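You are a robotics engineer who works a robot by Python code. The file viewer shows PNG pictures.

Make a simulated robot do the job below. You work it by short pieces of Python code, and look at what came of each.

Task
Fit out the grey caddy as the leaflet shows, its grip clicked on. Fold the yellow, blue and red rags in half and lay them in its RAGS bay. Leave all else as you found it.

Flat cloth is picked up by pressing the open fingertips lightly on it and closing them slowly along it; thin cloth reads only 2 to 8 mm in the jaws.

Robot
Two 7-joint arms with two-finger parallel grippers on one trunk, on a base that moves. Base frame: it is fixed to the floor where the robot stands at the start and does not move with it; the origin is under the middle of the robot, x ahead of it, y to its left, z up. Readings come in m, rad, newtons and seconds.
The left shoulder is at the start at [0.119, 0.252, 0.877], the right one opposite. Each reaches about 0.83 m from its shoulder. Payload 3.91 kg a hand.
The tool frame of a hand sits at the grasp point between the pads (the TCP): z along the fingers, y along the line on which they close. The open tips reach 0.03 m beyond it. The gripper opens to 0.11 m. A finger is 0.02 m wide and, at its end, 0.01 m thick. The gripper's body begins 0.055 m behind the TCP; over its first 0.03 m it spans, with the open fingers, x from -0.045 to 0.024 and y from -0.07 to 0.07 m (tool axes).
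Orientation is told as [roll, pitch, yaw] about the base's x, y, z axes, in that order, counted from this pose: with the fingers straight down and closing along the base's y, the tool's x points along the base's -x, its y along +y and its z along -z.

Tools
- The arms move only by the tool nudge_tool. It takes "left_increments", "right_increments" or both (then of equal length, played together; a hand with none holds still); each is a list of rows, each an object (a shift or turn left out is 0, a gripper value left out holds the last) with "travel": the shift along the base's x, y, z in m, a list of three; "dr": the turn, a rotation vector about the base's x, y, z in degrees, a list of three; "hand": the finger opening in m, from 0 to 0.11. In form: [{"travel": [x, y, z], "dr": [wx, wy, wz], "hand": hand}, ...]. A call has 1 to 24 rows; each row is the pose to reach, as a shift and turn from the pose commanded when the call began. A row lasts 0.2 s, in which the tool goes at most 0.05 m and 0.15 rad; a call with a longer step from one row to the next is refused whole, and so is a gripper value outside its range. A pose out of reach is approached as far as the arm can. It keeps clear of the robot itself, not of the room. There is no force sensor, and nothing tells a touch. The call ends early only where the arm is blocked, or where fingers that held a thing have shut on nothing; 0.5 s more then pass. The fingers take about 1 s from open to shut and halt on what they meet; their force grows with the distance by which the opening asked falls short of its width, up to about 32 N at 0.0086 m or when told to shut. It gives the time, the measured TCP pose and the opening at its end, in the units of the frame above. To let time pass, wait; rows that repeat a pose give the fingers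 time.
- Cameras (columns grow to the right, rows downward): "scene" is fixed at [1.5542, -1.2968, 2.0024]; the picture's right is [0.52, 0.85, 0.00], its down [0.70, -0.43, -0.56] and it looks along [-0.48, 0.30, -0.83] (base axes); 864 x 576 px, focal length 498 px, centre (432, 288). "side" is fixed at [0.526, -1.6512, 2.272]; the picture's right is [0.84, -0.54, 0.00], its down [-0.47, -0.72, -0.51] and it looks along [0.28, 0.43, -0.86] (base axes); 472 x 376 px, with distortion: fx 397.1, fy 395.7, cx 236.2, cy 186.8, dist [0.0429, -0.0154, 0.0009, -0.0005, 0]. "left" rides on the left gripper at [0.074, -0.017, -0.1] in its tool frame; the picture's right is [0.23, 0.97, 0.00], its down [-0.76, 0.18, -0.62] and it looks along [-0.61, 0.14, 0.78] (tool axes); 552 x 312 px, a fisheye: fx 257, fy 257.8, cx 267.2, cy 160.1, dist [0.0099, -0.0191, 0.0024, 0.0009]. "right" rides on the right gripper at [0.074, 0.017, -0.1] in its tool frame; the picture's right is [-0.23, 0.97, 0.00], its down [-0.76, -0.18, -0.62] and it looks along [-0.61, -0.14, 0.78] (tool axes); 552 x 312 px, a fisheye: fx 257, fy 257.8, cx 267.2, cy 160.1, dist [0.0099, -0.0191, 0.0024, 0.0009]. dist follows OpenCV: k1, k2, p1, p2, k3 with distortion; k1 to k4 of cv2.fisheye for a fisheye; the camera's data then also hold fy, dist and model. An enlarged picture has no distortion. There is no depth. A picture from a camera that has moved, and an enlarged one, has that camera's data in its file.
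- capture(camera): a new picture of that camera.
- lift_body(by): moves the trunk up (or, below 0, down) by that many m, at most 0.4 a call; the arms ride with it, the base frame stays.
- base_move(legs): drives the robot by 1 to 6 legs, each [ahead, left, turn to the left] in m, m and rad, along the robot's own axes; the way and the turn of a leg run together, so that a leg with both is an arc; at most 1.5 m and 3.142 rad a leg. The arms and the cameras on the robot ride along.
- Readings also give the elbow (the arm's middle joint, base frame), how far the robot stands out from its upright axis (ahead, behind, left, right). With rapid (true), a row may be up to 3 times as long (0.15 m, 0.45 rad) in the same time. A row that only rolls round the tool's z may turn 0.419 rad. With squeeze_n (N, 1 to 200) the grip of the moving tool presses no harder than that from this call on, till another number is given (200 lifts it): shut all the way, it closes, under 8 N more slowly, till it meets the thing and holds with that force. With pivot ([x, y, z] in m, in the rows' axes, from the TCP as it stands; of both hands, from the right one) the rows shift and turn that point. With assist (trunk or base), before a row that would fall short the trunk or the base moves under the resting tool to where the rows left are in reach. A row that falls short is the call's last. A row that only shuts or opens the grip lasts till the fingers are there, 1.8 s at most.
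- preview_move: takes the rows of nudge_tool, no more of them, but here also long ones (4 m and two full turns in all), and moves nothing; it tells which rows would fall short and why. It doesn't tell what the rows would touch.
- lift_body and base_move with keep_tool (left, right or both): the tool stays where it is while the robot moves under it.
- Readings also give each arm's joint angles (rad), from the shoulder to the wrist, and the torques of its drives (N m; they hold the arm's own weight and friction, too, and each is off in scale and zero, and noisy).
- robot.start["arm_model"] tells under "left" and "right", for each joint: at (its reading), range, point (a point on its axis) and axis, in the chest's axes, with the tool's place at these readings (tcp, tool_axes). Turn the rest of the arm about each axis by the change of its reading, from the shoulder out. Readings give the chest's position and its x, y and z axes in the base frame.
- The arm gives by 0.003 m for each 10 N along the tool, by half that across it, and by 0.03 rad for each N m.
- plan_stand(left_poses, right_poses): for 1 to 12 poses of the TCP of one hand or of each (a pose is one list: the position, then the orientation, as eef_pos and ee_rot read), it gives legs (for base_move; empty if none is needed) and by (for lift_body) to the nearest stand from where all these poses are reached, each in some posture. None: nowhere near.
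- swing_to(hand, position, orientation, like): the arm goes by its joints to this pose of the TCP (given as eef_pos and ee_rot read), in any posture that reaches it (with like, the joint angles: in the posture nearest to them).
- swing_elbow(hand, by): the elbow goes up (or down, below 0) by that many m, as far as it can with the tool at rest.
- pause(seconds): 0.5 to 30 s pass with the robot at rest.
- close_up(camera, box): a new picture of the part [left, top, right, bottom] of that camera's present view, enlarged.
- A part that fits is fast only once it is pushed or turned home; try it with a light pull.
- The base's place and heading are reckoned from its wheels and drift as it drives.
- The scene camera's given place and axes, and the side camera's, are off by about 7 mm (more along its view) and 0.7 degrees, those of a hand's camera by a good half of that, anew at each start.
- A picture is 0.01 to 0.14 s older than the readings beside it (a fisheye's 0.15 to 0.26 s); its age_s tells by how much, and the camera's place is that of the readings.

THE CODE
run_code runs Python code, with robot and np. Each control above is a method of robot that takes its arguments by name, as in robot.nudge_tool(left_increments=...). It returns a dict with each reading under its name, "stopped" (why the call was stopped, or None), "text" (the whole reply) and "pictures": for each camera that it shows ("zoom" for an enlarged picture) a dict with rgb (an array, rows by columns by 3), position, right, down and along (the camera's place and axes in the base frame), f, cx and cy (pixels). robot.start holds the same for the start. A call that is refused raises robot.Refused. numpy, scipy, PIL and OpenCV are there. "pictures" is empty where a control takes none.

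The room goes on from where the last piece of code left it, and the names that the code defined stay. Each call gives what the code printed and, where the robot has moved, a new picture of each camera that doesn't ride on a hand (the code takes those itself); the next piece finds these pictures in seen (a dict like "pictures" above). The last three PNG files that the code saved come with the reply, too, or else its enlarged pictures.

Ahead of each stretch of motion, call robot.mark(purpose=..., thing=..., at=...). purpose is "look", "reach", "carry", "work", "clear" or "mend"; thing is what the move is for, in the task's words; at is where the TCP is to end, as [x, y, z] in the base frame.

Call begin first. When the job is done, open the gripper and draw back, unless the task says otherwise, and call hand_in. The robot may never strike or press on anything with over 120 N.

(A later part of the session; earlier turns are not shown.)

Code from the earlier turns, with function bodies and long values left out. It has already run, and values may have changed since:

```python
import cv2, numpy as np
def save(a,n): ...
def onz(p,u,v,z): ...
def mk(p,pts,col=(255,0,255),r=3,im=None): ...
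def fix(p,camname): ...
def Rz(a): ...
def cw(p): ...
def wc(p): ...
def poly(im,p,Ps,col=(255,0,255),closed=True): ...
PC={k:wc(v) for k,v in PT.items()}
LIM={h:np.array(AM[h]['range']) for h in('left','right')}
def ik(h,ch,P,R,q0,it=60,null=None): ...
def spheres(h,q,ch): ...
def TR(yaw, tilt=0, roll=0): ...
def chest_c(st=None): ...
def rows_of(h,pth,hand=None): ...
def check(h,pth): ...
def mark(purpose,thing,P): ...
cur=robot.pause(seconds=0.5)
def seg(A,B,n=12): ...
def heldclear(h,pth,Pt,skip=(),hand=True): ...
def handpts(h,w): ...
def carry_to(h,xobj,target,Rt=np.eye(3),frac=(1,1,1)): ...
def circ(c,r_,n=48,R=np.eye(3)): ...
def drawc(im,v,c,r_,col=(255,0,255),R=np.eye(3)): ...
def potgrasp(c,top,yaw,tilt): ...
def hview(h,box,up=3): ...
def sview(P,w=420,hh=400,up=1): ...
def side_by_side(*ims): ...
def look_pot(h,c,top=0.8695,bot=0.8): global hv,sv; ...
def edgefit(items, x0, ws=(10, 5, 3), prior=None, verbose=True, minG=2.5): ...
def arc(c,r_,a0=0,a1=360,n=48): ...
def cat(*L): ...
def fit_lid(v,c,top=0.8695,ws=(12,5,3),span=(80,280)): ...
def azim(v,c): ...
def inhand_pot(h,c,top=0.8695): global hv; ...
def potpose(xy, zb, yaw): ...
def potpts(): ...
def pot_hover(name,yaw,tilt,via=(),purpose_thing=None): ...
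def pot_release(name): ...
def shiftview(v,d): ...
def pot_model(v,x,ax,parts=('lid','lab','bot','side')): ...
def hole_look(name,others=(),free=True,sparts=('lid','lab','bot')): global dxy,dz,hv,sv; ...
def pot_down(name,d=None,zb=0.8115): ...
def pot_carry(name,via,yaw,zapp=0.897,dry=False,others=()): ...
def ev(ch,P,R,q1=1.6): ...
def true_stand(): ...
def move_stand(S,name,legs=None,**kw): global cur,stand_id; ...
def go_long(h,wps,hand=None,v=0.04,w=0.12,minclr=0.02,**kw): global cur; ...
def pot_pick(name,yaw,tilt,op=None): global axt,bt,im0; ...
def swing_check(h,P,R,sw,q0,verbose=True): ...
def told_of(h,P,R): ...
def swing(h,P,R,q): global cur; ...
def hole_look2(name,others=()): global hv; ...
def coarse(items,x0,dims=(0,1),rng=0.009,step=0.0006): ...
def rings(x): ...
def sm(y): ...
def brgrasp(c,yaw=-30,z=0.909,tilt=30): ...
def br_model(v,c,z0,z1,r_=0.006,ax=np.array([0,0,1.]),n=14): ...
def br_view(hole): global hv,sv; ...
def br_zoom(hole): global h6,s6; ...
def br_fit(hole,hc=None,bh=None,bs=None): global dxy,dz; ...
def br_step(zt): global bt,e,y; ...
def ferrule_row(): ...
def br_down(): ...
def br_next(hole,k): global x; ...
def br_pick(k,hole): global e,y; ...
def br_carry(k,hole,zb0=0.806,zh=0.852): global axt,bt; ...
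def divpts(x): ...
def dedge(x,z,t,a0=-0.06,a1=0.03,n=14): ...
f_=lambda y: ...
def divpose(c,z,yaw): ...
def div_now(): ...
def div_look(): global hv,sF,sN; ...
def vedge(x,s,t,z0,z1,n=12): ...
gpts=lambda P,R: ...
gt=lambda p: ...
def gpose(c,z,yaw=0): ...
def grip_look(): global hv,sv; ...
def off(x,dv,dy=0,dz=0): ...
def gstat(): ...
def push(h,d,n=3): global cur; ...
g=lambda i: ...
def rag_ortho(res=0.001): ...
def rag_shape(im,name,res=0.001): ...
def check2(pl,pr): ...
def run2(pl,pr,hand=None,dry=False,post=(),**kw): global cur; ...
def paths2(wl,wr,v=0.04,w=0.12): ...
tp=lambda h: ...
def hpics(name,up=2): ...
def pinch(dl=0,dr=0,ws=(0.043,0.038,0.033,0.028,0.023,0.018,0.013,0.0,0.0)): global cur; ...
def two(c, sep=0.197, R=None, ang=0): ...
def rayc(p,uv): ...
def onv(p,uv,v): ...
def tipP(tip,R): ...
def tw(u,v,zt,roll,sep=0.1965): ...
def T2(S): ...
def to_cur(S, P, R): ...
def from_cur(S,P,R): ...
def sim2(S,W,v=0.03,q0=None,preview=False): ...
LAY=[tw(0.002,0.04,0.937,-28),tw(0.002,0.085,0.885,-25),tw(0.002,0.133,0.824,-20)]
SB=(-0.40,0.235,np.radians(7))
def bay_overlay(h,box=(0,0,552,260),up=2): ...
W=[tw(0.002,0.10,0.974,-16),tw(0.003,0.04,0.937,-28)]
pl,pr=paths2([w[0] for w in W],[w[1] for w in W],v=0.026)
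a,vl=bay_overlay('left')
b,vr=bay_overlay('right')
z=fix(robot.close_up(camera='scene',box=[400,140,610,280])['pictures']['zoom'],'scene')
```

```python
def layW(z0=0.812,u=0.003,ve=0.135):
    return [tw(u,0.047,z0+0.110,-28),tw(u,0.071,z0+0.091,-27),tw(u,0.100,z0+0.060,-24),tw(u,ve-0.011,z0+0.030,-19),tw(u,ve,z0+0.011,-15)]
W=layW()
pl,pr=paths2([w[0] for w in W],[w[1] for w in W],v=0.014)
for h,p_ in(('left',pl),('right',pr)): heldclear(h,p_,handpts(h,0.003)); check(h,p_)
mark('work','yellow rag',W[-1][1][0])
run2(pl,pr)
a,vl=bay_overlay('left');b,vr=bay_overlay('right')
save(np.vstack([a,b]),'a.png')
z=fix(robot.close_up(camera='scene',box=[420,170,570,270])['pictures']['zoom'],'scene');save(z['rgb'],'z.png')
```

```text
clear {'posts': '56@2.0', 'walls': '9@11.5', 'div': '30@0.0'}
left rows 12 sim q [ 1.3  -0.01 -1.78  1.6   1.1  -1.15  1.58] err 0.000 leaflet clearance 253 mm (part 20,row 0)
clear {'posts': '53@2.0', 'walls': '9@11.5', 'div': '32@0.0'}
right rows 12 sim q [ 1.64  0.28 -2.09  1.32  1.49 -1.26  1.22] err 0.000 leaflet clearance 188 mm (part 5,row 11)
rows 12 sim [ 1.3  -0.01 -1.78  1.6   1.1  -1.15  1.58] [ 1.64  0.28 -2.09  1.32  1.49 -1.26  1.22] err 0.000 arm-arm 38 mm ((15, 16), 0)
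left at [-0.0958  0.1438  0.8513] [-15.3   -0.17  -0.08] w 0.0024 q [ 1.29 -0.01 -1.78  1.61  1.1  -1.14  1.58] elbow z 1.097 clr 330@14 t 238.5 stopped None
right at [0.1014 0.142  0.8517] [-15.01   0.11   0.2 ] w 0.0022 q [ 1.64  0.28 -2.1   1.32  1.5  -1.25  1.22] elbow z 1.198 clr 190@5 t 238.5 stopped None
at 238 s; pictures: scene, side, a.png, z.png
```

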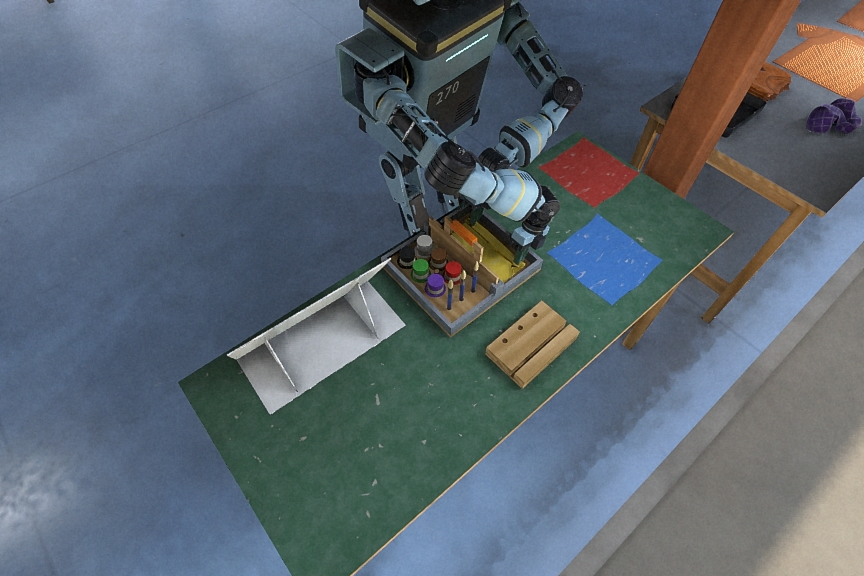

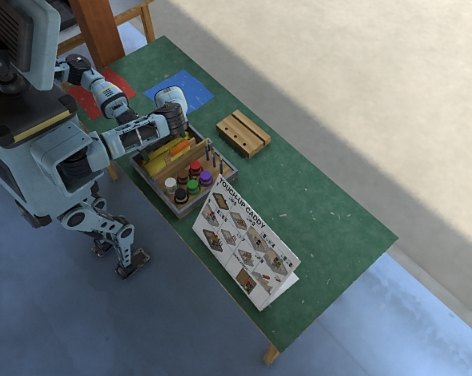

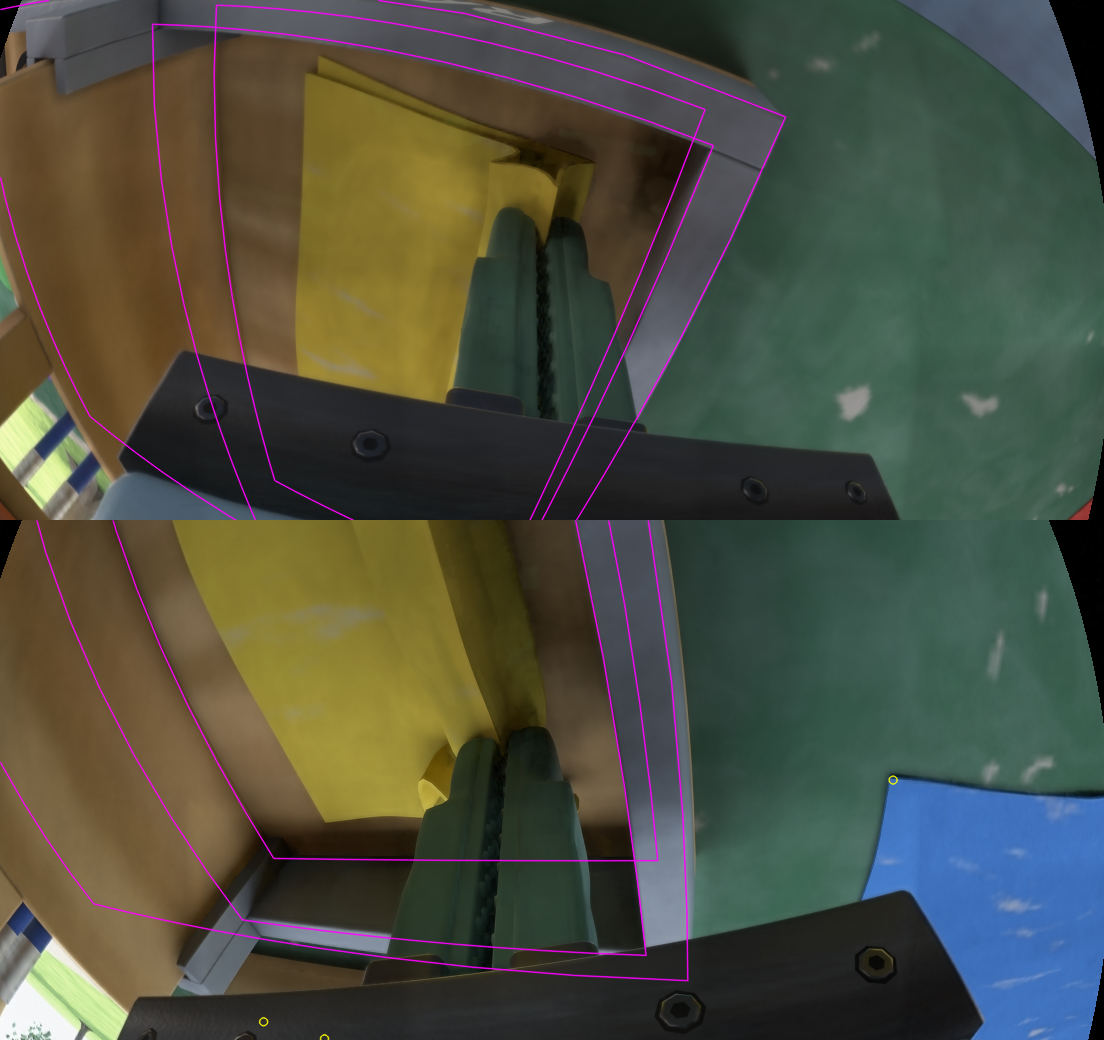

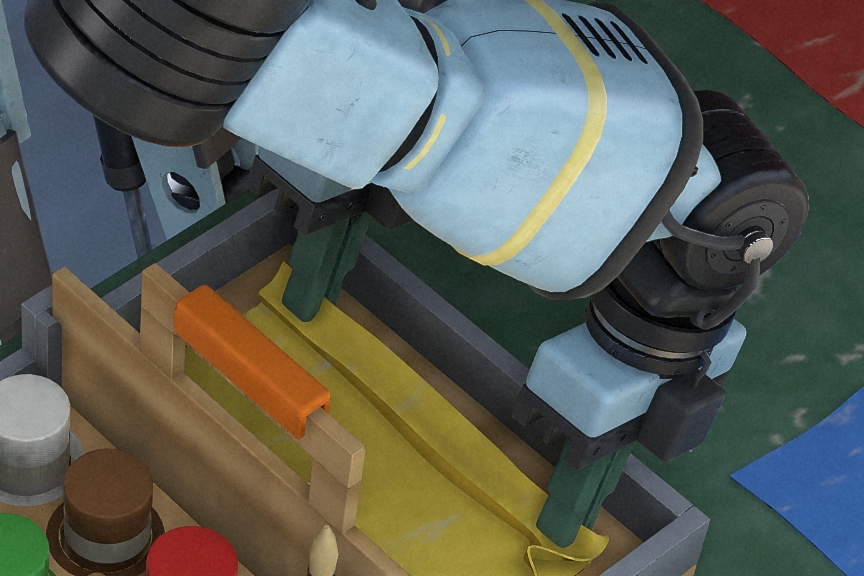

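```python
for v_,uv in((vl,(307,74)),(vl,(320,58)),(vl,(594,162)),(vr,(326,301))):
    print(wc(onz(v_,uv[0],uv[1],0.814)).round(4))
W=[tw(0.003,0.139,0.836,-22)]
pl,pr=paths2([w[0] for w in W],[w[1] for w in W],v=0.008)
for h,p_ in(('left',pl),('right',pr)): heldclear(h,p_,handpts(h,0.013))
mark('work','yellow rag',W[-1][1][0])
run2(pl,pr)
a,vl=bay_overlay('left');b,vr=bay_overlay('right')
save(np.vstack([vl['rgb'],vr['rgb']]),'a.png')
z=fix(robot.close_up(camera='scene',box=[420,180,570,280])['pictures']['zoom'],'scene');save(z['rgb'],'z.png')
```

```text
[-0.1247  0.0497  0.814 ]
[-0.1307  0.0545  0.814 ]
[-0.121   0.1448  0.814 ]
[0.1242 0.0497 0.814 ]
clear {'walls': '2@0.5'}
clear {'walls': '2@1.0'}
rows 3 sim [ 1.28  0.08 -1.74  1.69  1.08 -1.05  1.56] [ 1.66  0.19 -2.12  1.26  1.52 -1.36  1.24] err 0.000 arm-arm 38 mm ((15, 16), 2)
left at [-0.095   0.1496  0.8643] [-21.6    0.    -0.08] w 0.0024 q [ 1.28  0.08 -1.74  1.69  1.08 -1.06  1.56] elbow z 1.094 clr 341@20 t 239.5 stopped None
right at [0.1014 0.1503 0.864 ] [-22.06  -0.17   0.2 ] w 0.0022 q [ 1.65  0.2  -2.12  1.26  1.51 -1.36  1.24] elbow z 1.202 clr 215@5 t 239.5 stopped None
at 240 s; pictures: scene, side, a.png, z.png
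```

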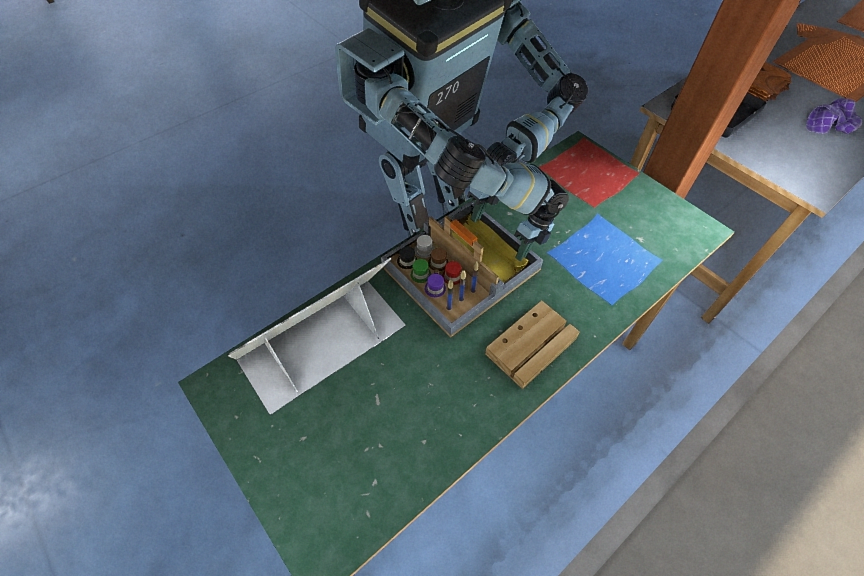

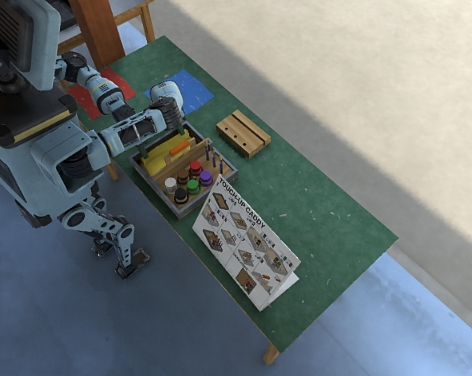

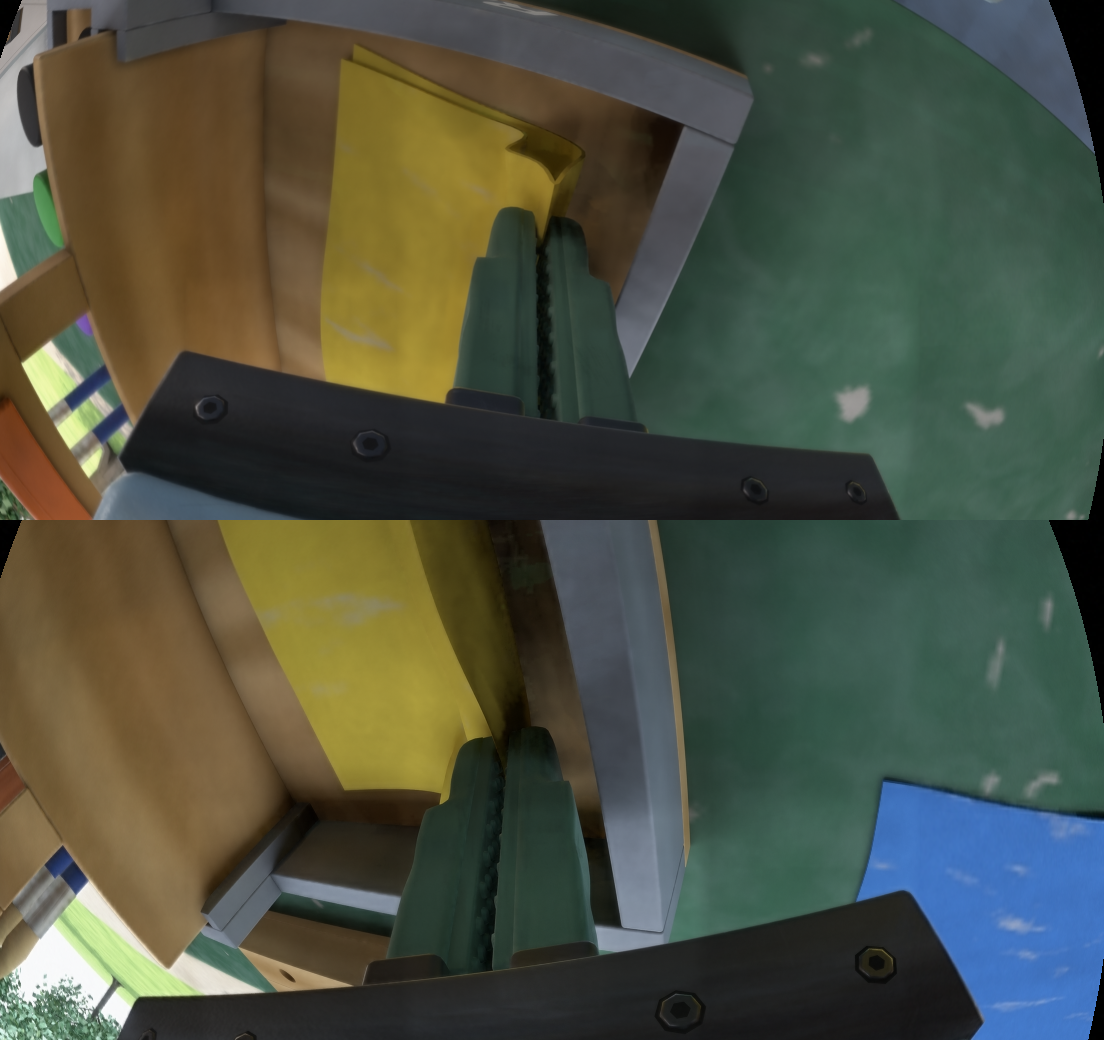

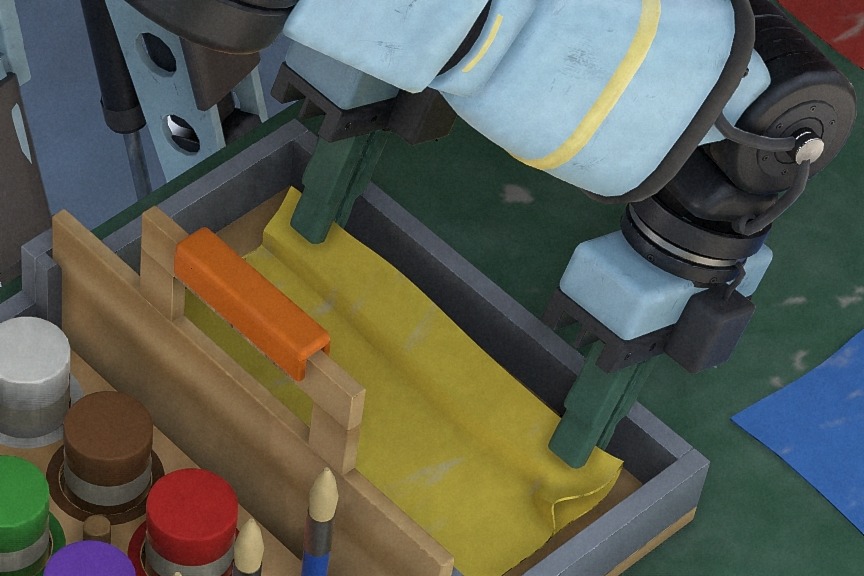

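```python
W=[tw(0.003,0.136,0.837,-22)]
pl,pr=paths2([w[0] for w in W],[w[1] for w in W],v=0.04)
W2=[tw(0.003,0.136,0.837,-22),tw(0.003,0.146,0.866,-20),tw(0.006,0.175,0.925,-6)]
pl=[W2[0][0]]*3+[tw(0.003,0.139,0.846,-22)[0],tw(0.003,0.146,0.863,-21)[0],tw(0.003,0.157,0.888,-16)[0],tw(0.004,0.172,0.915,-9)[0],tw(0.005,0.183,0.930,-4)[0]]
pr=[W2[0][1]]*3+[tw(0.003,0.139,0.846,-22)[1],tw(0.003,0.146,0.863,-21)[1],tw(0.003,0.157,0.888,-16)[1],tw(0.004,0.172,0.915,-9)[1],tw(0.005,0.183,0.930,-4)[1]]
for h,p_ in(('left',pl),('right',pr)): heldclear(h,p_,handpts(h,0.014))
mark('clear','yellow rag',pr[-1][0])
run2(pl[1:],pr[1:],hand=[0.014,0.014,0.014,0.014,0.024,0.04,0.048])
a,vl=bay_overlay('left');b,vr=bay_overlay('right')
save(np.vstack([vl['rgb'],vr['rgb']]),'a.png')
z=fix(robot.close_up(camera='scene',box=[420,185,570,285])['pictures']['zoom'],'scene');save(z['rgb'],'z.png')
```

```text
clear {'walls': '7@0.0'}
clear {'walls': '7@0.0'}
rows 7 sim [ 1.52  0.02 -1.67  1.79  1.32 -1.45  1.67] [ 1.79  0.36 -1.94  1.48  1.62 -1.28  1.22] err 0.000 arm-arm 38 mm ((15, 16), 5)
left at [-0.0933  0.1852  0.9602] [-4.01 -0.11  0.26] w 0.0484 q [ 1.53  0.02 -1.68  1.79  1.32 -1.44  1.68] elbow z 1.173 clr 362@14 t 241.4 stopped None
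right at [0.1036 0.1857 0.9601] [-4.01  0.17 -0.2 ] w 0.0482 q [ 1.8   0.36 -1.95  1.48  1.64 -1.28  1.22] elbow z 1.253 clr 204@5 t 241.4 stopped None
at 241 s; pictures: scene, side, a.png, z.png
```

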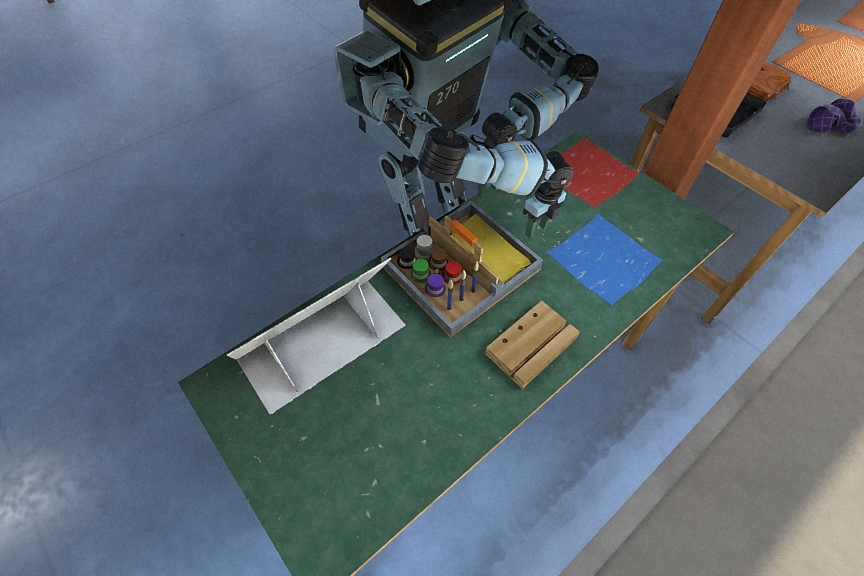

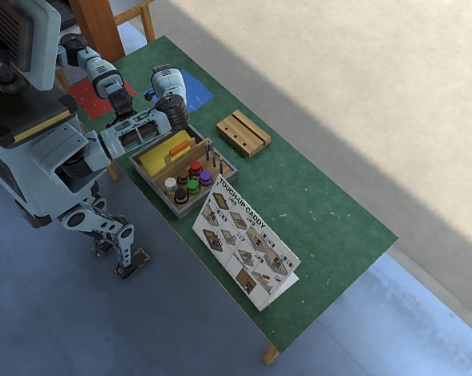

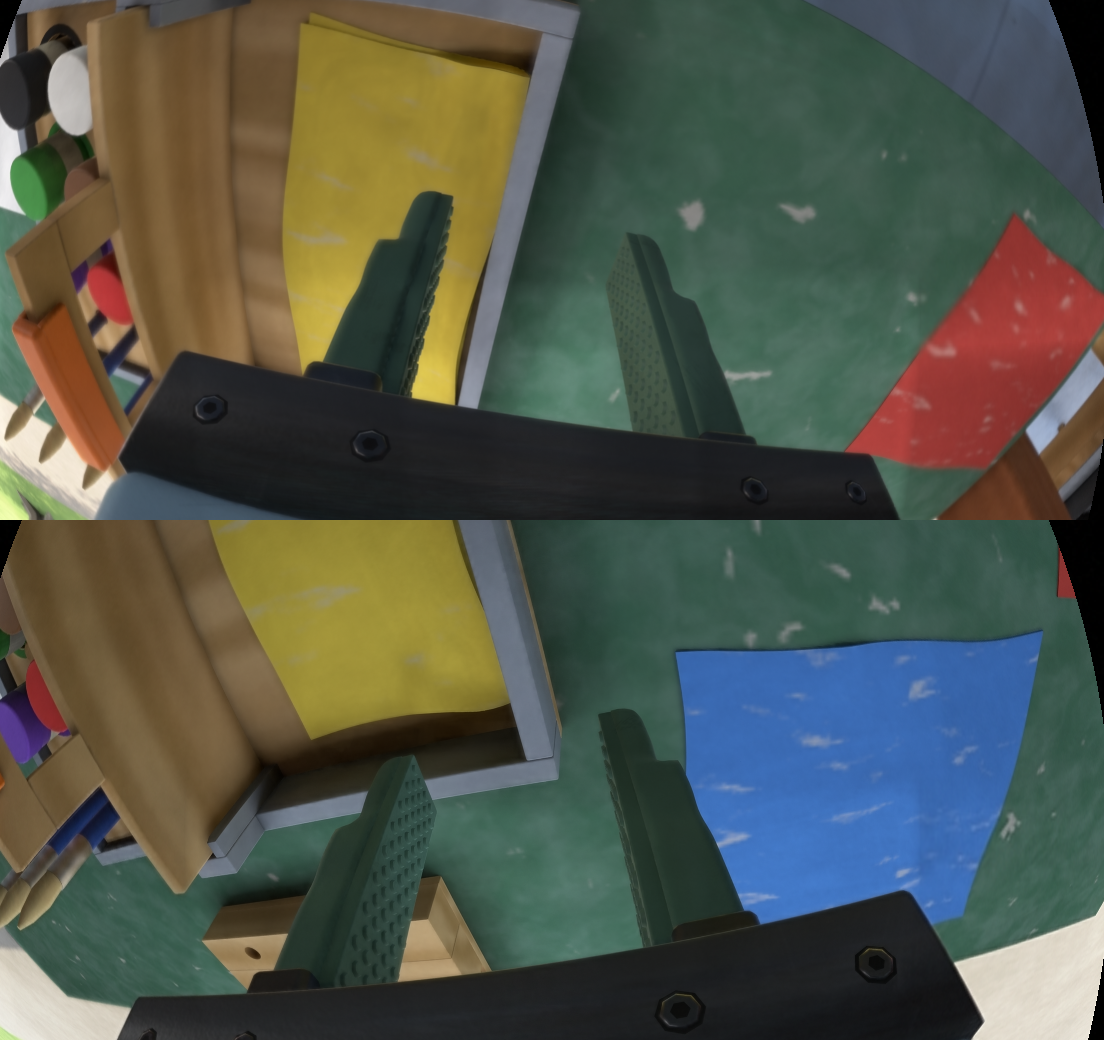

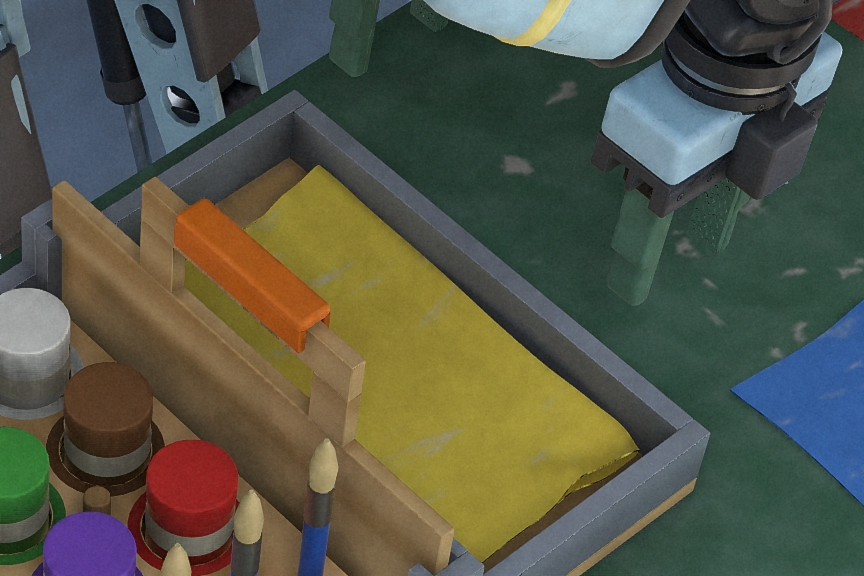

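```python
im=rag_ortho()
cB,_=rag_shape(im,'blue');cR,_=rag_shape(im,'red')
save(im,'o.png')
def tv(c,zt,ang,sep=0.1965,roll=0):
    R=TR(ang,0,roll);return two(tipP([c[0],c[1],zt],R),sep,R,ang)
def simseq(segs,v=0.035,preview=True,q0=None):
    # segs: [(stand,[waypoints])]
    wl=[];wr=[]
    for S,W in segs:
        wl+=[to_cur(S,*w[0]) for w in W];wr+=[to_cur(S,*w[1]) for w in W]
    pl,pr=paths2(wl,wr,v=v);ch=chest_c();q={h:np.array(cur[h+'_joint angles']) for h in('left','right')};dm=(9,0);em=(0,0);mg={'left':(9,0),'right':(9,0)};log=[]
    for i,(a_,b_) in enumerate(zip(pl,pr)):
        Sp={}
        for h,(P,R) in(('left',a_),('right',b_)):
            q[h],e=ik(h,ch,P,R,q[h]);em=max(em,(round(e,4),i));Sp[h]=spheres(h,q[h],ch);m=np.minimum(q[h]-LIM[h][:,0],LIM[h][:,1]-q[h])
            if m.min()<mg[h][0]: mg[h]=(round(m.min(),2),int(m.argmin())+1,i)
        d=np.linalg.norm(Sp['left'][:,None,:3]-Sp['right'][None,:,:3],axis=2)-Sp['left'][:,None,3]-Sp['right'][None,:,3];dm=min(dm,(round(d.min(),3),i));log.append((q['left'].round(2),q['right'].round(2),round(d.min(),3)))
    print('n',len(pl),'err',em,'arm-arm',dm,'margins',mg)
    if preview:
        k=int(np.ceil(len(pl)/24));idx=list(range(len(pl)-1,-1,-k))[::-1]
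        print('   k',k,robot.preview_move(left_increments=rows_of('left',[pl[i] for i in idx]),right_increments=rows_of('right',[pr[i] for i in idx]))['text'][:260])
    return log
for SC in[(-0.30,0.37,0),(-0.30,0.33,0),(-0.31,0.30,np.radians(3)),(-0.32,0.35,0)]:
    print(SC)
    log=simseq([(SC,[tv([0.18,0.35],0.92,-55),tv(cB,0.86,-90),tv(cB,0.80,-90),tv(cB,0.90,-90),tv(cB-[0.04,0],0.985,-75)]),(SB,[tv([0.06,0.22],0.985,-35),tv([0.003,0.15],0.985,0,roll=-8)]+LAY)])
for l in log[::3]: print(l)
```

```text
blue centre 0.2509 0.365 area 0.063
  v-range at u: [(0.151, 0.243, 0.49), (0.251, 0.236, 0.491), (0.351, 0.242, 0.491)]
  u-range at v: [(0.265, 0.124, 0.374), (0.365, 0.126, 0.381), (0.465, 0.123, 0.372)]
red centre -0.0134 0.6412 area 0.0516
  v-range at u: [(-0.113, 0.603, 0.75), (-0.013, 0.497, 0.749), (0.087, 0.504, 0.753)]
  u-range at v: [(0.541, -0.04, 0.094), (0.641, -0.152, 0.1), (0.741, -0.159, 0.092)]
(-0.3, 0.37, 0)
n 39 err (0.0002, 23) arm-arm (0.033, 9) margins {'left': (0.26, 2, 33), 'right': (0.45, 3, 34)}
   k 2 every row is in reach
(-0.3, 0.33, 0)
n 39 err (0.0002, 9) arm-arm (0.033, 9) margins {'left': (0.26, 2, 33), 'right': (0.44, 2, 14)}
   k 2 every row is in reach
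(-0.31, 0.3, 0.05235987755982989)
n 39 err (0.0002, 7) arm-arm (0.033, 9) margins {'left': (0.26, 2, 33), 'right': (0.41, 2, 14)}
   k 2 every row is in reach
(-0.32, 0.35, 0)
n 39 err (0.0002, 14) arm-arm (0.032, 9) margins {'left': (0.26, 2, 33), 'right': (0.42, 2, 14)}
   k 2 every row is in reach
(array([ 1.55,  0.08, -1.68,  1.82,  1.34, -1.43,  1.57]), array([ 1.79,  0.34, -1.95,  1.43,  1.64, -1.28,  1.27]), 0.038)
(array([ 1.6 ,  0.31, -1.71,  1.84,  1.39, -1.4 ,  1.01]), array([ 1.76,  0.25, -1.92,  1.24,  1.69, -1.28,  1.51]), 0.037)
(array([ 1.63,  0.41, -1.74,  1.71,  1.43, -1.37,  0.43]), array([ 1.73,  0.19, -1.91,  1.1 ,  1.72, -1.26,  1.77]), 0.039)
(array([ 1.61,  0.36, -1.74,  1.35,  1.49, -1.33, -0.22]), array([ 1.7 ,  0.16, -1.93,  1.01,  1.73, -1.23,  2.06]), 0.032)
(array([ 1.52,  0.21, -1.74,  0.93,  1.52, -1.26, -0.82]), array([ 1.61,  0.1 , -1.95,  0.87,  1.72, -1.18,  2.33]), 0.04)
(array([ 1.49,  0.18, -1.75,  0.88,  1.51, -1.24, -0.85]), array([ 1.54,  0.06, -1.96,  0.77,  1.72, -1.14,  2.29]), 0.037)
(array([ 1.68,  0.33, -1.7 ,  1.23,  1.56, -1.4 , -0.55]), array([ 1.78,  0.18, -1.91,  1.06,  1.76, -1.29,  2.3 ]), 0.037)
(array([ 1.74,  0.43, -1.69,  1.61,  1.56, -1.44,  0.03]), array([ 1.85,  0.27, -1.88,  1.23,  1.76, -1.33,  2.04]), 0.04)
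(array([ 1.74,  0.27, -1.69,  1.77,  1.54, -1.45,  0.7 ]), array([ 1.86,  0.41, -1.89,  1.39,  1.72, -1.32,  1.72]), 0.039)
(array([ 1.71,  0.13, -1.67,  1.84,  1.51, -1.42,  1.25]), array([ 1.88,  0.43, -1.9 ,  1.49,  1.7 , -1.37,  1.46]), 0.035)
(array([ 1.67, -0.03, -1.65,  1.8 ,  1.46, -1.37,  1.71]), array([ 1.9 ,  0.41, -1.93,  1.55,  1.66, -1.43,  1.23]), 0.039)
(array([ 1.48, -0.14, -1.67,  1.62,  1.25, -1.06,  1.68]), array([ 1.88,  0.46, -2.12,  1.58,  1.53, -1.53,  1.22]), 0.039)
(array([ 1.4 , -0.01, -1.8 ,  1.67,  1.16, -1.  ,  1.64]), array([ 1.71,  0.29, -2.1 ,  1.38,  1.5 , -1.41,  1.25]), 0.039)
at 241 s; pictures: scene, side, o.png
```

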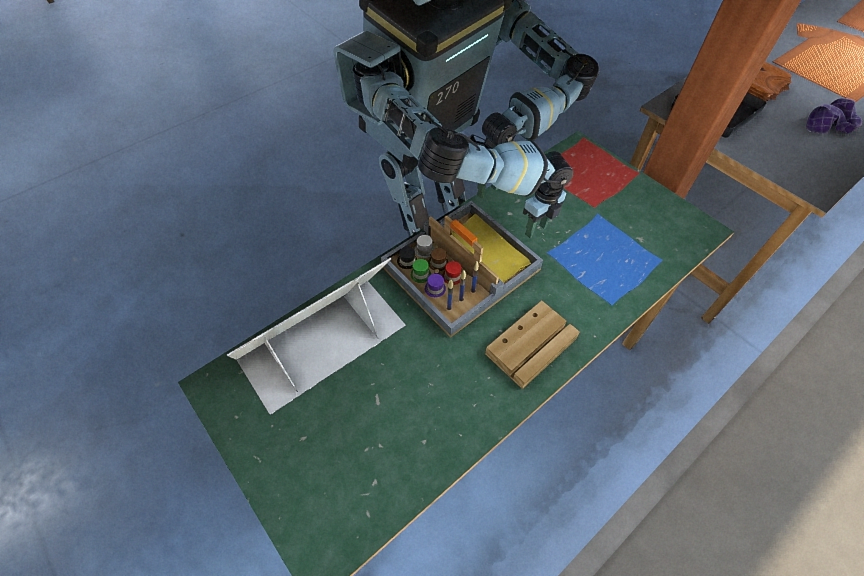

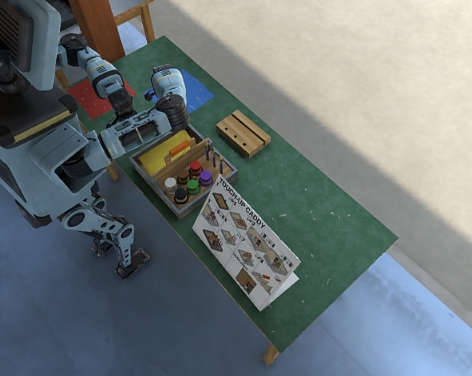

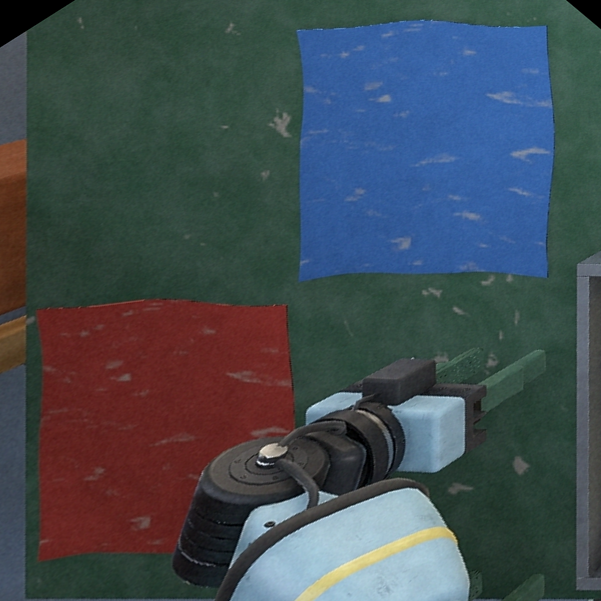

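```python
def blueseq(SC,SL): return [(SC,[tv([0.18,0.33],0.92,-55),tv(cB,0.86,-90),tv(cB,0.798,-90),tv(cB,0.90,-90),tv(cB-[0.04,0],0.985,-75)]),(SL,[tv([0.06,0.22],0.985,-35),tv([0.003,0.15],0.985,0,roll=-8),tw(0.003,0.028,0.937,-28)]+LAY[1:])]
for SC in[(-0.401,0.24,0.123),(-0.36,0.26,0.05),(-0.34,0.27,0.05),(-0.33,0.27,0.03),(-0.32,0.27,0.0),(-0.345,0.25,0.1),(-0.33,0.3,0.0)]:
    print(SC);log=simseq(blueseq(SC,SC))
save(np.zeros((8,8,3),np.uint8),'n.png')
```

```text
(-0.401, 0.24, 0.123)
n 44 err (1.5326, 22) arm-arm (-0.082, 23) margins {'left': (0.02, 4, 21), 'right': (0.02, 4, 23)}
   k 2 left hand would fall short: row 7, 8, 9, 10 (row 7: the arm is stretched; short by 0.051 m and 0.209 rad; another posture of the arm reaches the last pose; with assist the robot looks for a place from which the rows are in reach)
right hand would fall short: r
(-0.36, 0.26, 0.05)
n 44 err (0.9223, 31) arm-arm (-0.094, 18) margins {'left': (0.02, 4, 17), 'right': (0.17, 2, 19)}
   k 2 left hand would fall short: row 8 (row 8: the arm is stretched; short by 0.032 m and 0.0 rad; another posture of the arm reaches the last pose; with assist the robot looks for a place from which the rows are in reach)
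right hand would fall short: row 6, 7, 8, 
(-0.34, 0.27, 0.05)
n 43 err (0.0178, 15) arm-arm (0.024, 30) margins {'left': (0.17, 2, 36), 'right': (0.21, 2, 14)}
   k 2 right hand would fall short: row 8, 9 (row 8: the arm is stretched; short by 0.016 m and 0.035 rad; another posture of the arm reaches the last pose; with assist the robot looks for a place from which the rows are in reach)
(-0.33, 0.27, 0.03)
n 43 err (1.0465, 32) arm-arm (-0.042, 30) margins {'left': (0.18, 2, 36), 'right': (0.02, 4, 17)}
   k 2 right hand would fall short: row 8, 9 (row 8: the arm is stretched; short by 0.008 m and 0.017 rad; another posture of the arm reaches the last pose; with assist the robot looks for a place from which the rows are in reach)
(-0.32, 0.27, 0.0)
n 43 err (1.2835, 32) arm-arm (-0.05, 33) margins {'left': (0.19, 2, 36), 'right': (0.02, 4, 17)}
   k 2 right hand would fall short: row 8 (row 8: the arm would meet the robot's body; short by 0.011 m and 0.017 rad; another posture of the arm reaches the last pose; with assist the robot looks for a place from which the rows are in reach)
(-0.345, 0.25, 0.1)
n 43 err (0.9423, 31) arm-arm (-0.083, 19) margins {'left': (0.02, 4, 16), 'right': (0.09, 4, 14)}
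   k 2 left hand would fall short: row 8 (row 8: the arm is stretched; short by 0.02 m and 0.017 rad; another posture of the arm reaches the last pose; with assist the robot looks for a place from which the rows are in reach)
right hand would fall short: row 8, 9 (ro
(-0.33, 0.3, 0.0)
n 43 err (0.0078, 15) arm-arm (0.023, 30) margins {'left': (0.11, 2, 36), 'right': (0.14, 2, 14)}
   k 2 every row is in reach
at 241 s; pictures: scene, side, n.png
```

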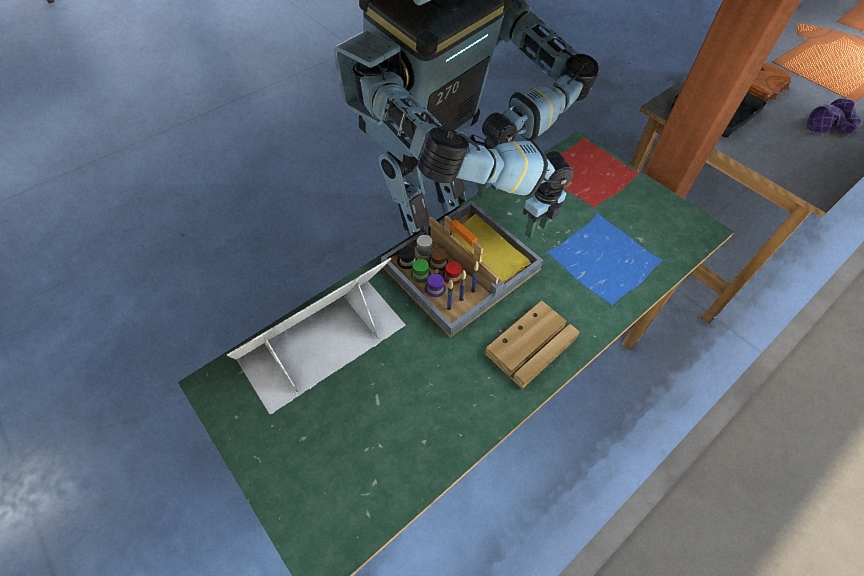

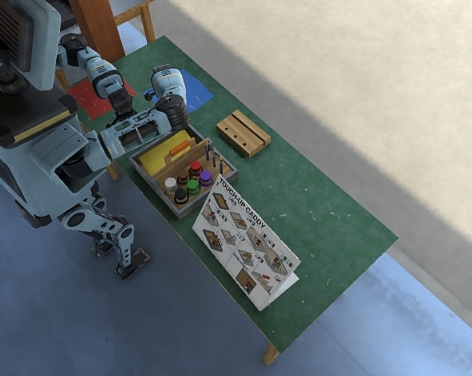

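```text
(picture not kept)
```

```python
cR=np.array([-0.028,0.6253])
for SC in[(-0.32,0.30,0.0),(-0.31,0.30,0.0),(-0.30,0.30,0.0),(-0.28,0.30,0.0),(-0.26,0.30,0.0),(-0.315,0.29,0.03),(-0.315,0.28,0.06),(-0.315,0.31,0.0)]:
    print(SC);log=simseq(blueseq(SC,SC))
def redseq(SC,SL,ang=-90): return [(SC,[tv([-0.01,0.40],0.92,ang/2),tv(cR,0.86,ang),tv(cR,0.798,ang),tv(cR,0.90,ang),tv(cR-[0.0,0.05],0.985,ang*0.85)]),(SL,[tv([0.0,0.33],0.985,ang*0.35),tv([0.003,0.15],0.985,0,roll=-8),tw(0.003,0.028,0.937,-28)]+LAY[1:])]
print('red')
for SC in[(-0.32,0.30,0.0),(-0.40,0.30,0.17),(-0.425,0.335,0.17),(-0.42,0.45,0.12)]:
    print(SC);log=simseq(redseq(SC,SB if SC[0]<-0.35 else SC))
save(np.zeros((8,8,3),np.uint8),'n.png')
```

```text
(-0.32, 0.3, 0.0)
n 42 err (0.0002, 41) arm-arm (0.024, 29) margins {'left': (0.11, 2, 36), 'right': (0.22, 2, 14)}
   k 2 every row is in reach
(-0.31, 0.3, 0.0)
n 42 err (0.0002, 41) arm-arm (0.024, 29) margins {'left': (0.1, 2, 36), 'right': (0.3, 2, 14)}
   k 2 every row is in reach
(-0.3, 0.3, 0.0)
n 42 err (0.0002, 41) arm-arm (0.024, 29) margins {'left': (0.09, 2, 36), 'right': (0.34, 2, 14)}
   k 2 every row is in reach
(-0.28, 0.3, 0.0)
n 42 err (0.0002, 41) arm-arm (0.024, 29) margins {'left': (0.06, 2, 35), 'right': (0.37, 3, 36)}
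   k 2 left hand would fall short: row 17, 18 (row 17: the arm would meet the robot's body; short by 0.022 m and 0.07 rad; another posture of the arm reaches the last pose; with assist the robot looks for a place from which the rows are in reach)
(-0.26, 0.3, 0.0)
n 42 err (0.0002, 41) arm-arm (0.024, 29) margins {'left': (0.04, 2, 36), 'right': (0.36, 3, 36)}
   k 2 left hand would fall short: row 16, 17, 18, 19, 20 (row 16: the arm would meet the robot's body; short by 0.019 m and 0.087 rad; another posture of the arm reaches the last pose; with assist the robot looks for a place from which the rows are in reach)
(-0.315, 0.29, 0.03)
n 43 err (0.0002, 42) arm-arm (0.024, 30) margins {'left': (0.1, 2, 36), 'right': (0.29, 2, 15)}
   k 2 every row is in reach
(-0.315, 0.28, 0.06)
n 43 err (0.0002, 42) arm-arm (0.025, 30) margins {'left': (0.11, 2, 36), 'right': (0.32, 2, 15)}
   k 2 every row is in reach
(-0.315, 0.31, 0.0)
n 42 err (0.0002, 41) arm-arm (0.024, 29) margins {'left': (0.07, 2, 35), 'right': (0.31, 2, 14)}
   k 2 left hand would fall short: row 18 (row 18: the arm would meet the robot's body; short by 0.007 m and 0.017 rad; another posture of the arm reaches the last pose; with assist the robot looks for a place from which the rows are in reach)
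red
(-0.32, 0.3, 0.0)
n 47 err (0.0709, 16) arm-arm (-0.011, 10) margins {'left': (0.02, 4, 8), 'right': (0.02, 7, 11)}
   k 2 left hand would fall short: row 14, 15, 16 (row 14: joint 4 at its end (1 is at the shoulder); short by 0.031 m and 0.087 rad; another posture of the arm reaches the last pose; with assist the robot looks for a place from which the rows are in reach)
right han
(-0.4, 0.3, 0.17)
n 45 err (0.0302, 18) arm-arm (0.024, 25) margins {'left': (0.22, 2, 38), 'right': (0.02, 7, 13)}
   k 2 right hand would fall short: row 8, 9, 10, 11 (row 8: the arm would meet the robot's body; short by 0.018 m and 0.087 rad; another posture of the arm reaches the last pose; with assist the robot looks for a place from which the rows are in reach)
(-0.425, 0.335, 0.17)
n 45 err (0.0237, 14) arm-arm (0.027, 25) margins {'left': (0.22, 2, 38), 'right': (0.02, 7, 14)}
   k 2 every row is in reach
(-0.42, 0.45, 0.12)
n 44 err (0.018, 13) arm-arm (0.029, 23) margins {'left': (0.23, 2, 38), 'right': (0.02, 7, 12)}
   k 2 every row is in reach
at 241 s; pictures: scene, side, n.png
```

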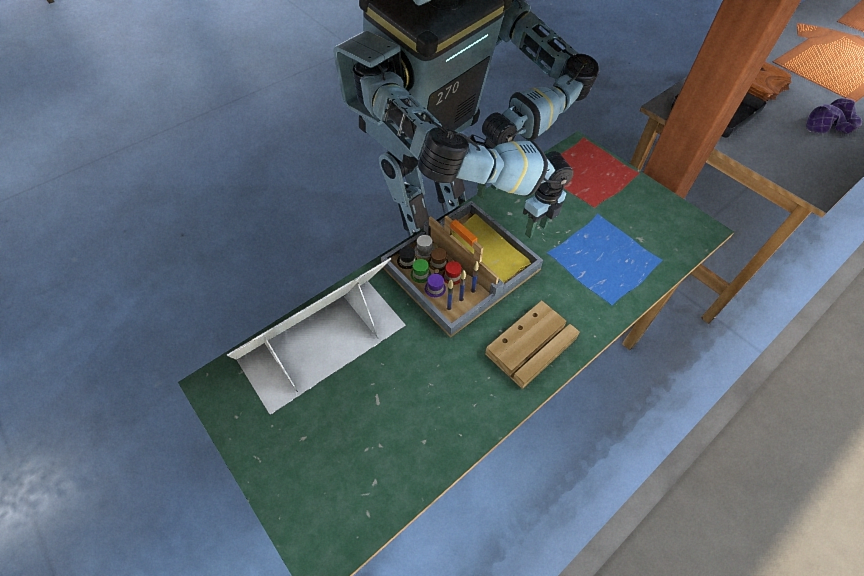

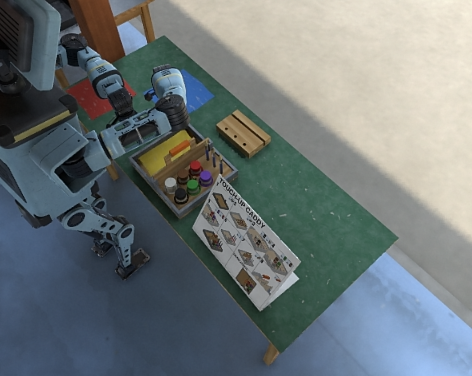

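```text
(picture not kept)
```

```python
SC=(-0.315,0.288,0.03)
BL=np.array([0.247,0.4635,0.86]);BR=np.array([0.249,0.267,0.86])
mark('reach','blue rag',BR)
move_stand(SC,'SC1')
W=[tv([0.185,0.31],0.915,-55),((BL,TR(-90)),(BR,TR(-90)))]
pl,pr=paths2([w[0] for w in W],[w[1] for w in W],v=0.042,w=0.135)
for h,p_ in(('left',pl),('right',pr)): heldclear(h,p_,handpts(h,0.048)); check(h,p_)
run2(pl,pr)
def rag_overlay(h,pre,box=(0,0,552,260),up=2):
    v=hview(h,list(box),up);im=mk(v,[cw(np.array(PC[pre+k])) for k in('NL','FL','FR','NR')],(255,255,0),4)
    return im,v
a,vl=rag_overlay('left','b');b,vr=rag_overlay('right','b')
save(np.vstack([a,b]),'a.png')
print({k:np.round(PC['b'+k],4) for k in('NL','FL','FR','NR')})
```

```text
legs [[ 0.089  0.042 -0.093]] stand [-0.311  0.289  0.032] stopped None
clear {}
left rows 13 sim q [ 1.49  0.3  -1.76  0.96  1.51 -1.21 -0.9 ] err 0.000 leaflet clearance 395 mm (part 14,row 0)
clear {}
right rows 13 sim q [ 1.53 -0.04 -1.96  0.7   1.72 -1.16  2.36] err 0.000 leaflet clearance 216 mm (part 5,row 0)
rows 13 sim [ 1.49  0.3  -1.76  0.96  1.51 -1.21 -0.9 ] [ 1.53 -0.04 -1.96  0.7   1.72 -1.16  2.36] err 0.000 arm-arm 36 mm ((15, 16), 1)
left at [0.2467 0.463  0.8596] [  0.11  -0.11 -89.86] w 0.0484 q [ 1.47  0.3  -1.73  0.97  1.49 -1.22 -0.9 ] elbow z 1.156 clr 691@11 t 246.9 stopped None
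right at [0.2498 0.2677 0.8602] [  0.     0.23 -89.98] w 0.0482 q [ 1.52 -0.04 -1.92  0.7   1.68 -1.18  2.36] elbow z 1.163 clr 284@4 t 246.9 stopped None
{'NL': array([0.1193, 0.4919, 0.8007]), 'FL': array([0.3704, 0.4934, 0.8009]), 'FR': array([0.3749, 0.2458, 0.8005]), 'NR': array([0.1236, 0.2432, 0.8009])}
at 247 s; pictures: scene, side, a.png
```

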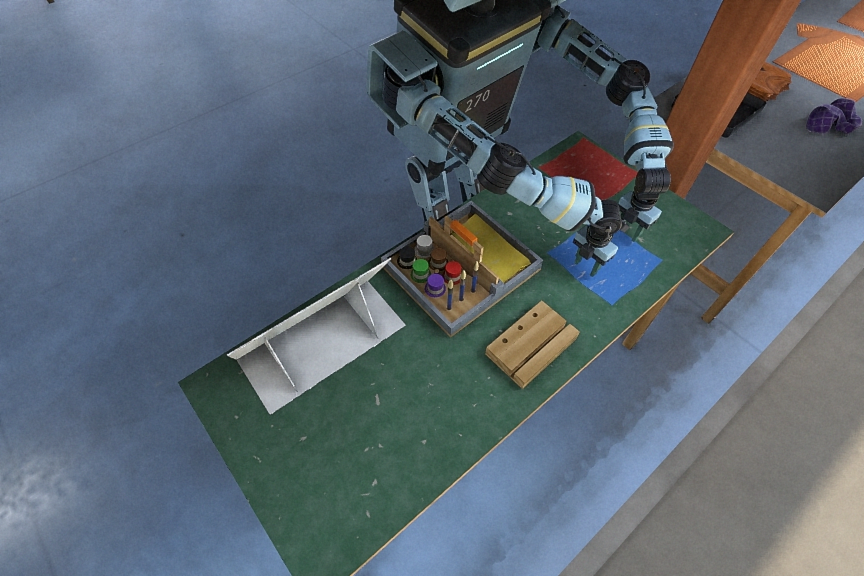

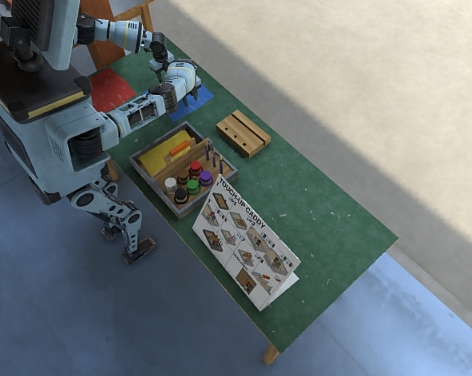

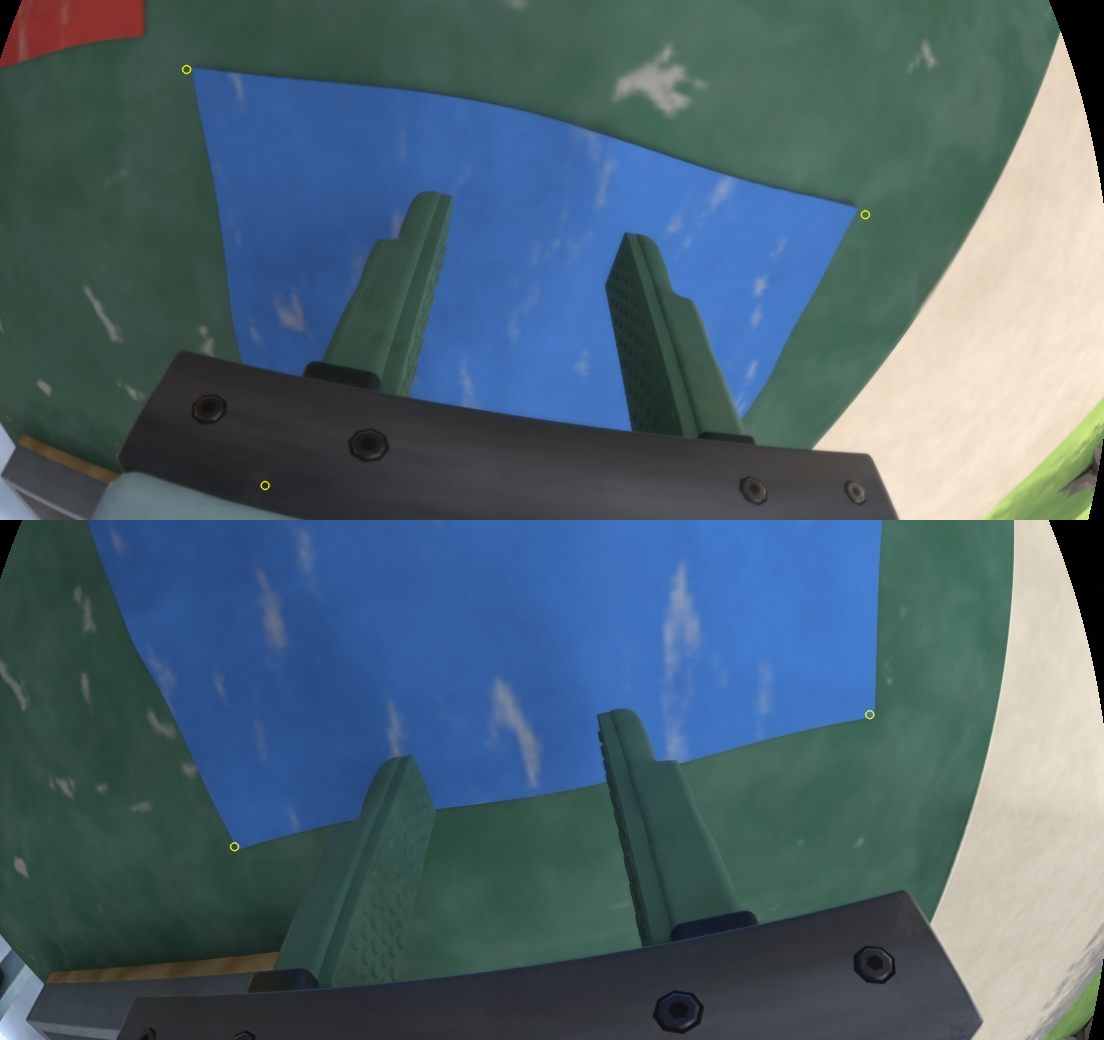

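```python
def midfit(v,uv1,uv2,wid):
    best=min(((abs(np.linalg.norm(onz(v,*uv1,z)-onz(v,*uv2,z))-wid),z) for z in np.arange(0.78,0.82,0.0002)))
    z=best[1];A,B=wc(onz(v,*uv1,z)),wc(onz(v,*uv2,z));print('z %.4f'%z,A.round(4),B.round(4),'mid',((A+B)/2).round(4));return (A+B)/2
mL=midfit(vl,(194,67),(857,207),np.linalg.norm(PC['bNL']-PC['bFL']))
mR=midfit(vr,(236,329),(875,196),np.linalg.norm(PC['bNR']-PC['bFR']))
save(side_by_side(cv2.resize(vl['rgb'][30:110,150:250],None,fx=4,fy=4),cv2.resize(vl['rgb'][170:250,800:900],None,fx=4,fy=4),cv2.resize(vr['rgb'][290:370,190:290],None,fx=4,fy=4),cv2.resize(vr['rgb'][160:240,820:920],None,fx=4,fy=4)),'a.png')
```

```text
z 0.7950 [0.1189 0.4911 0.795 ] [0.37   0.4933 0.795 ] mid [0.2444 0.4922 0.795 ]
z 0.8022 [0.125  0.2424 0.8022] [0.3764 0.2457 0.8022] mid [0.2507 0.2441 0.8022]
at 247 s; pictures: a.png
```

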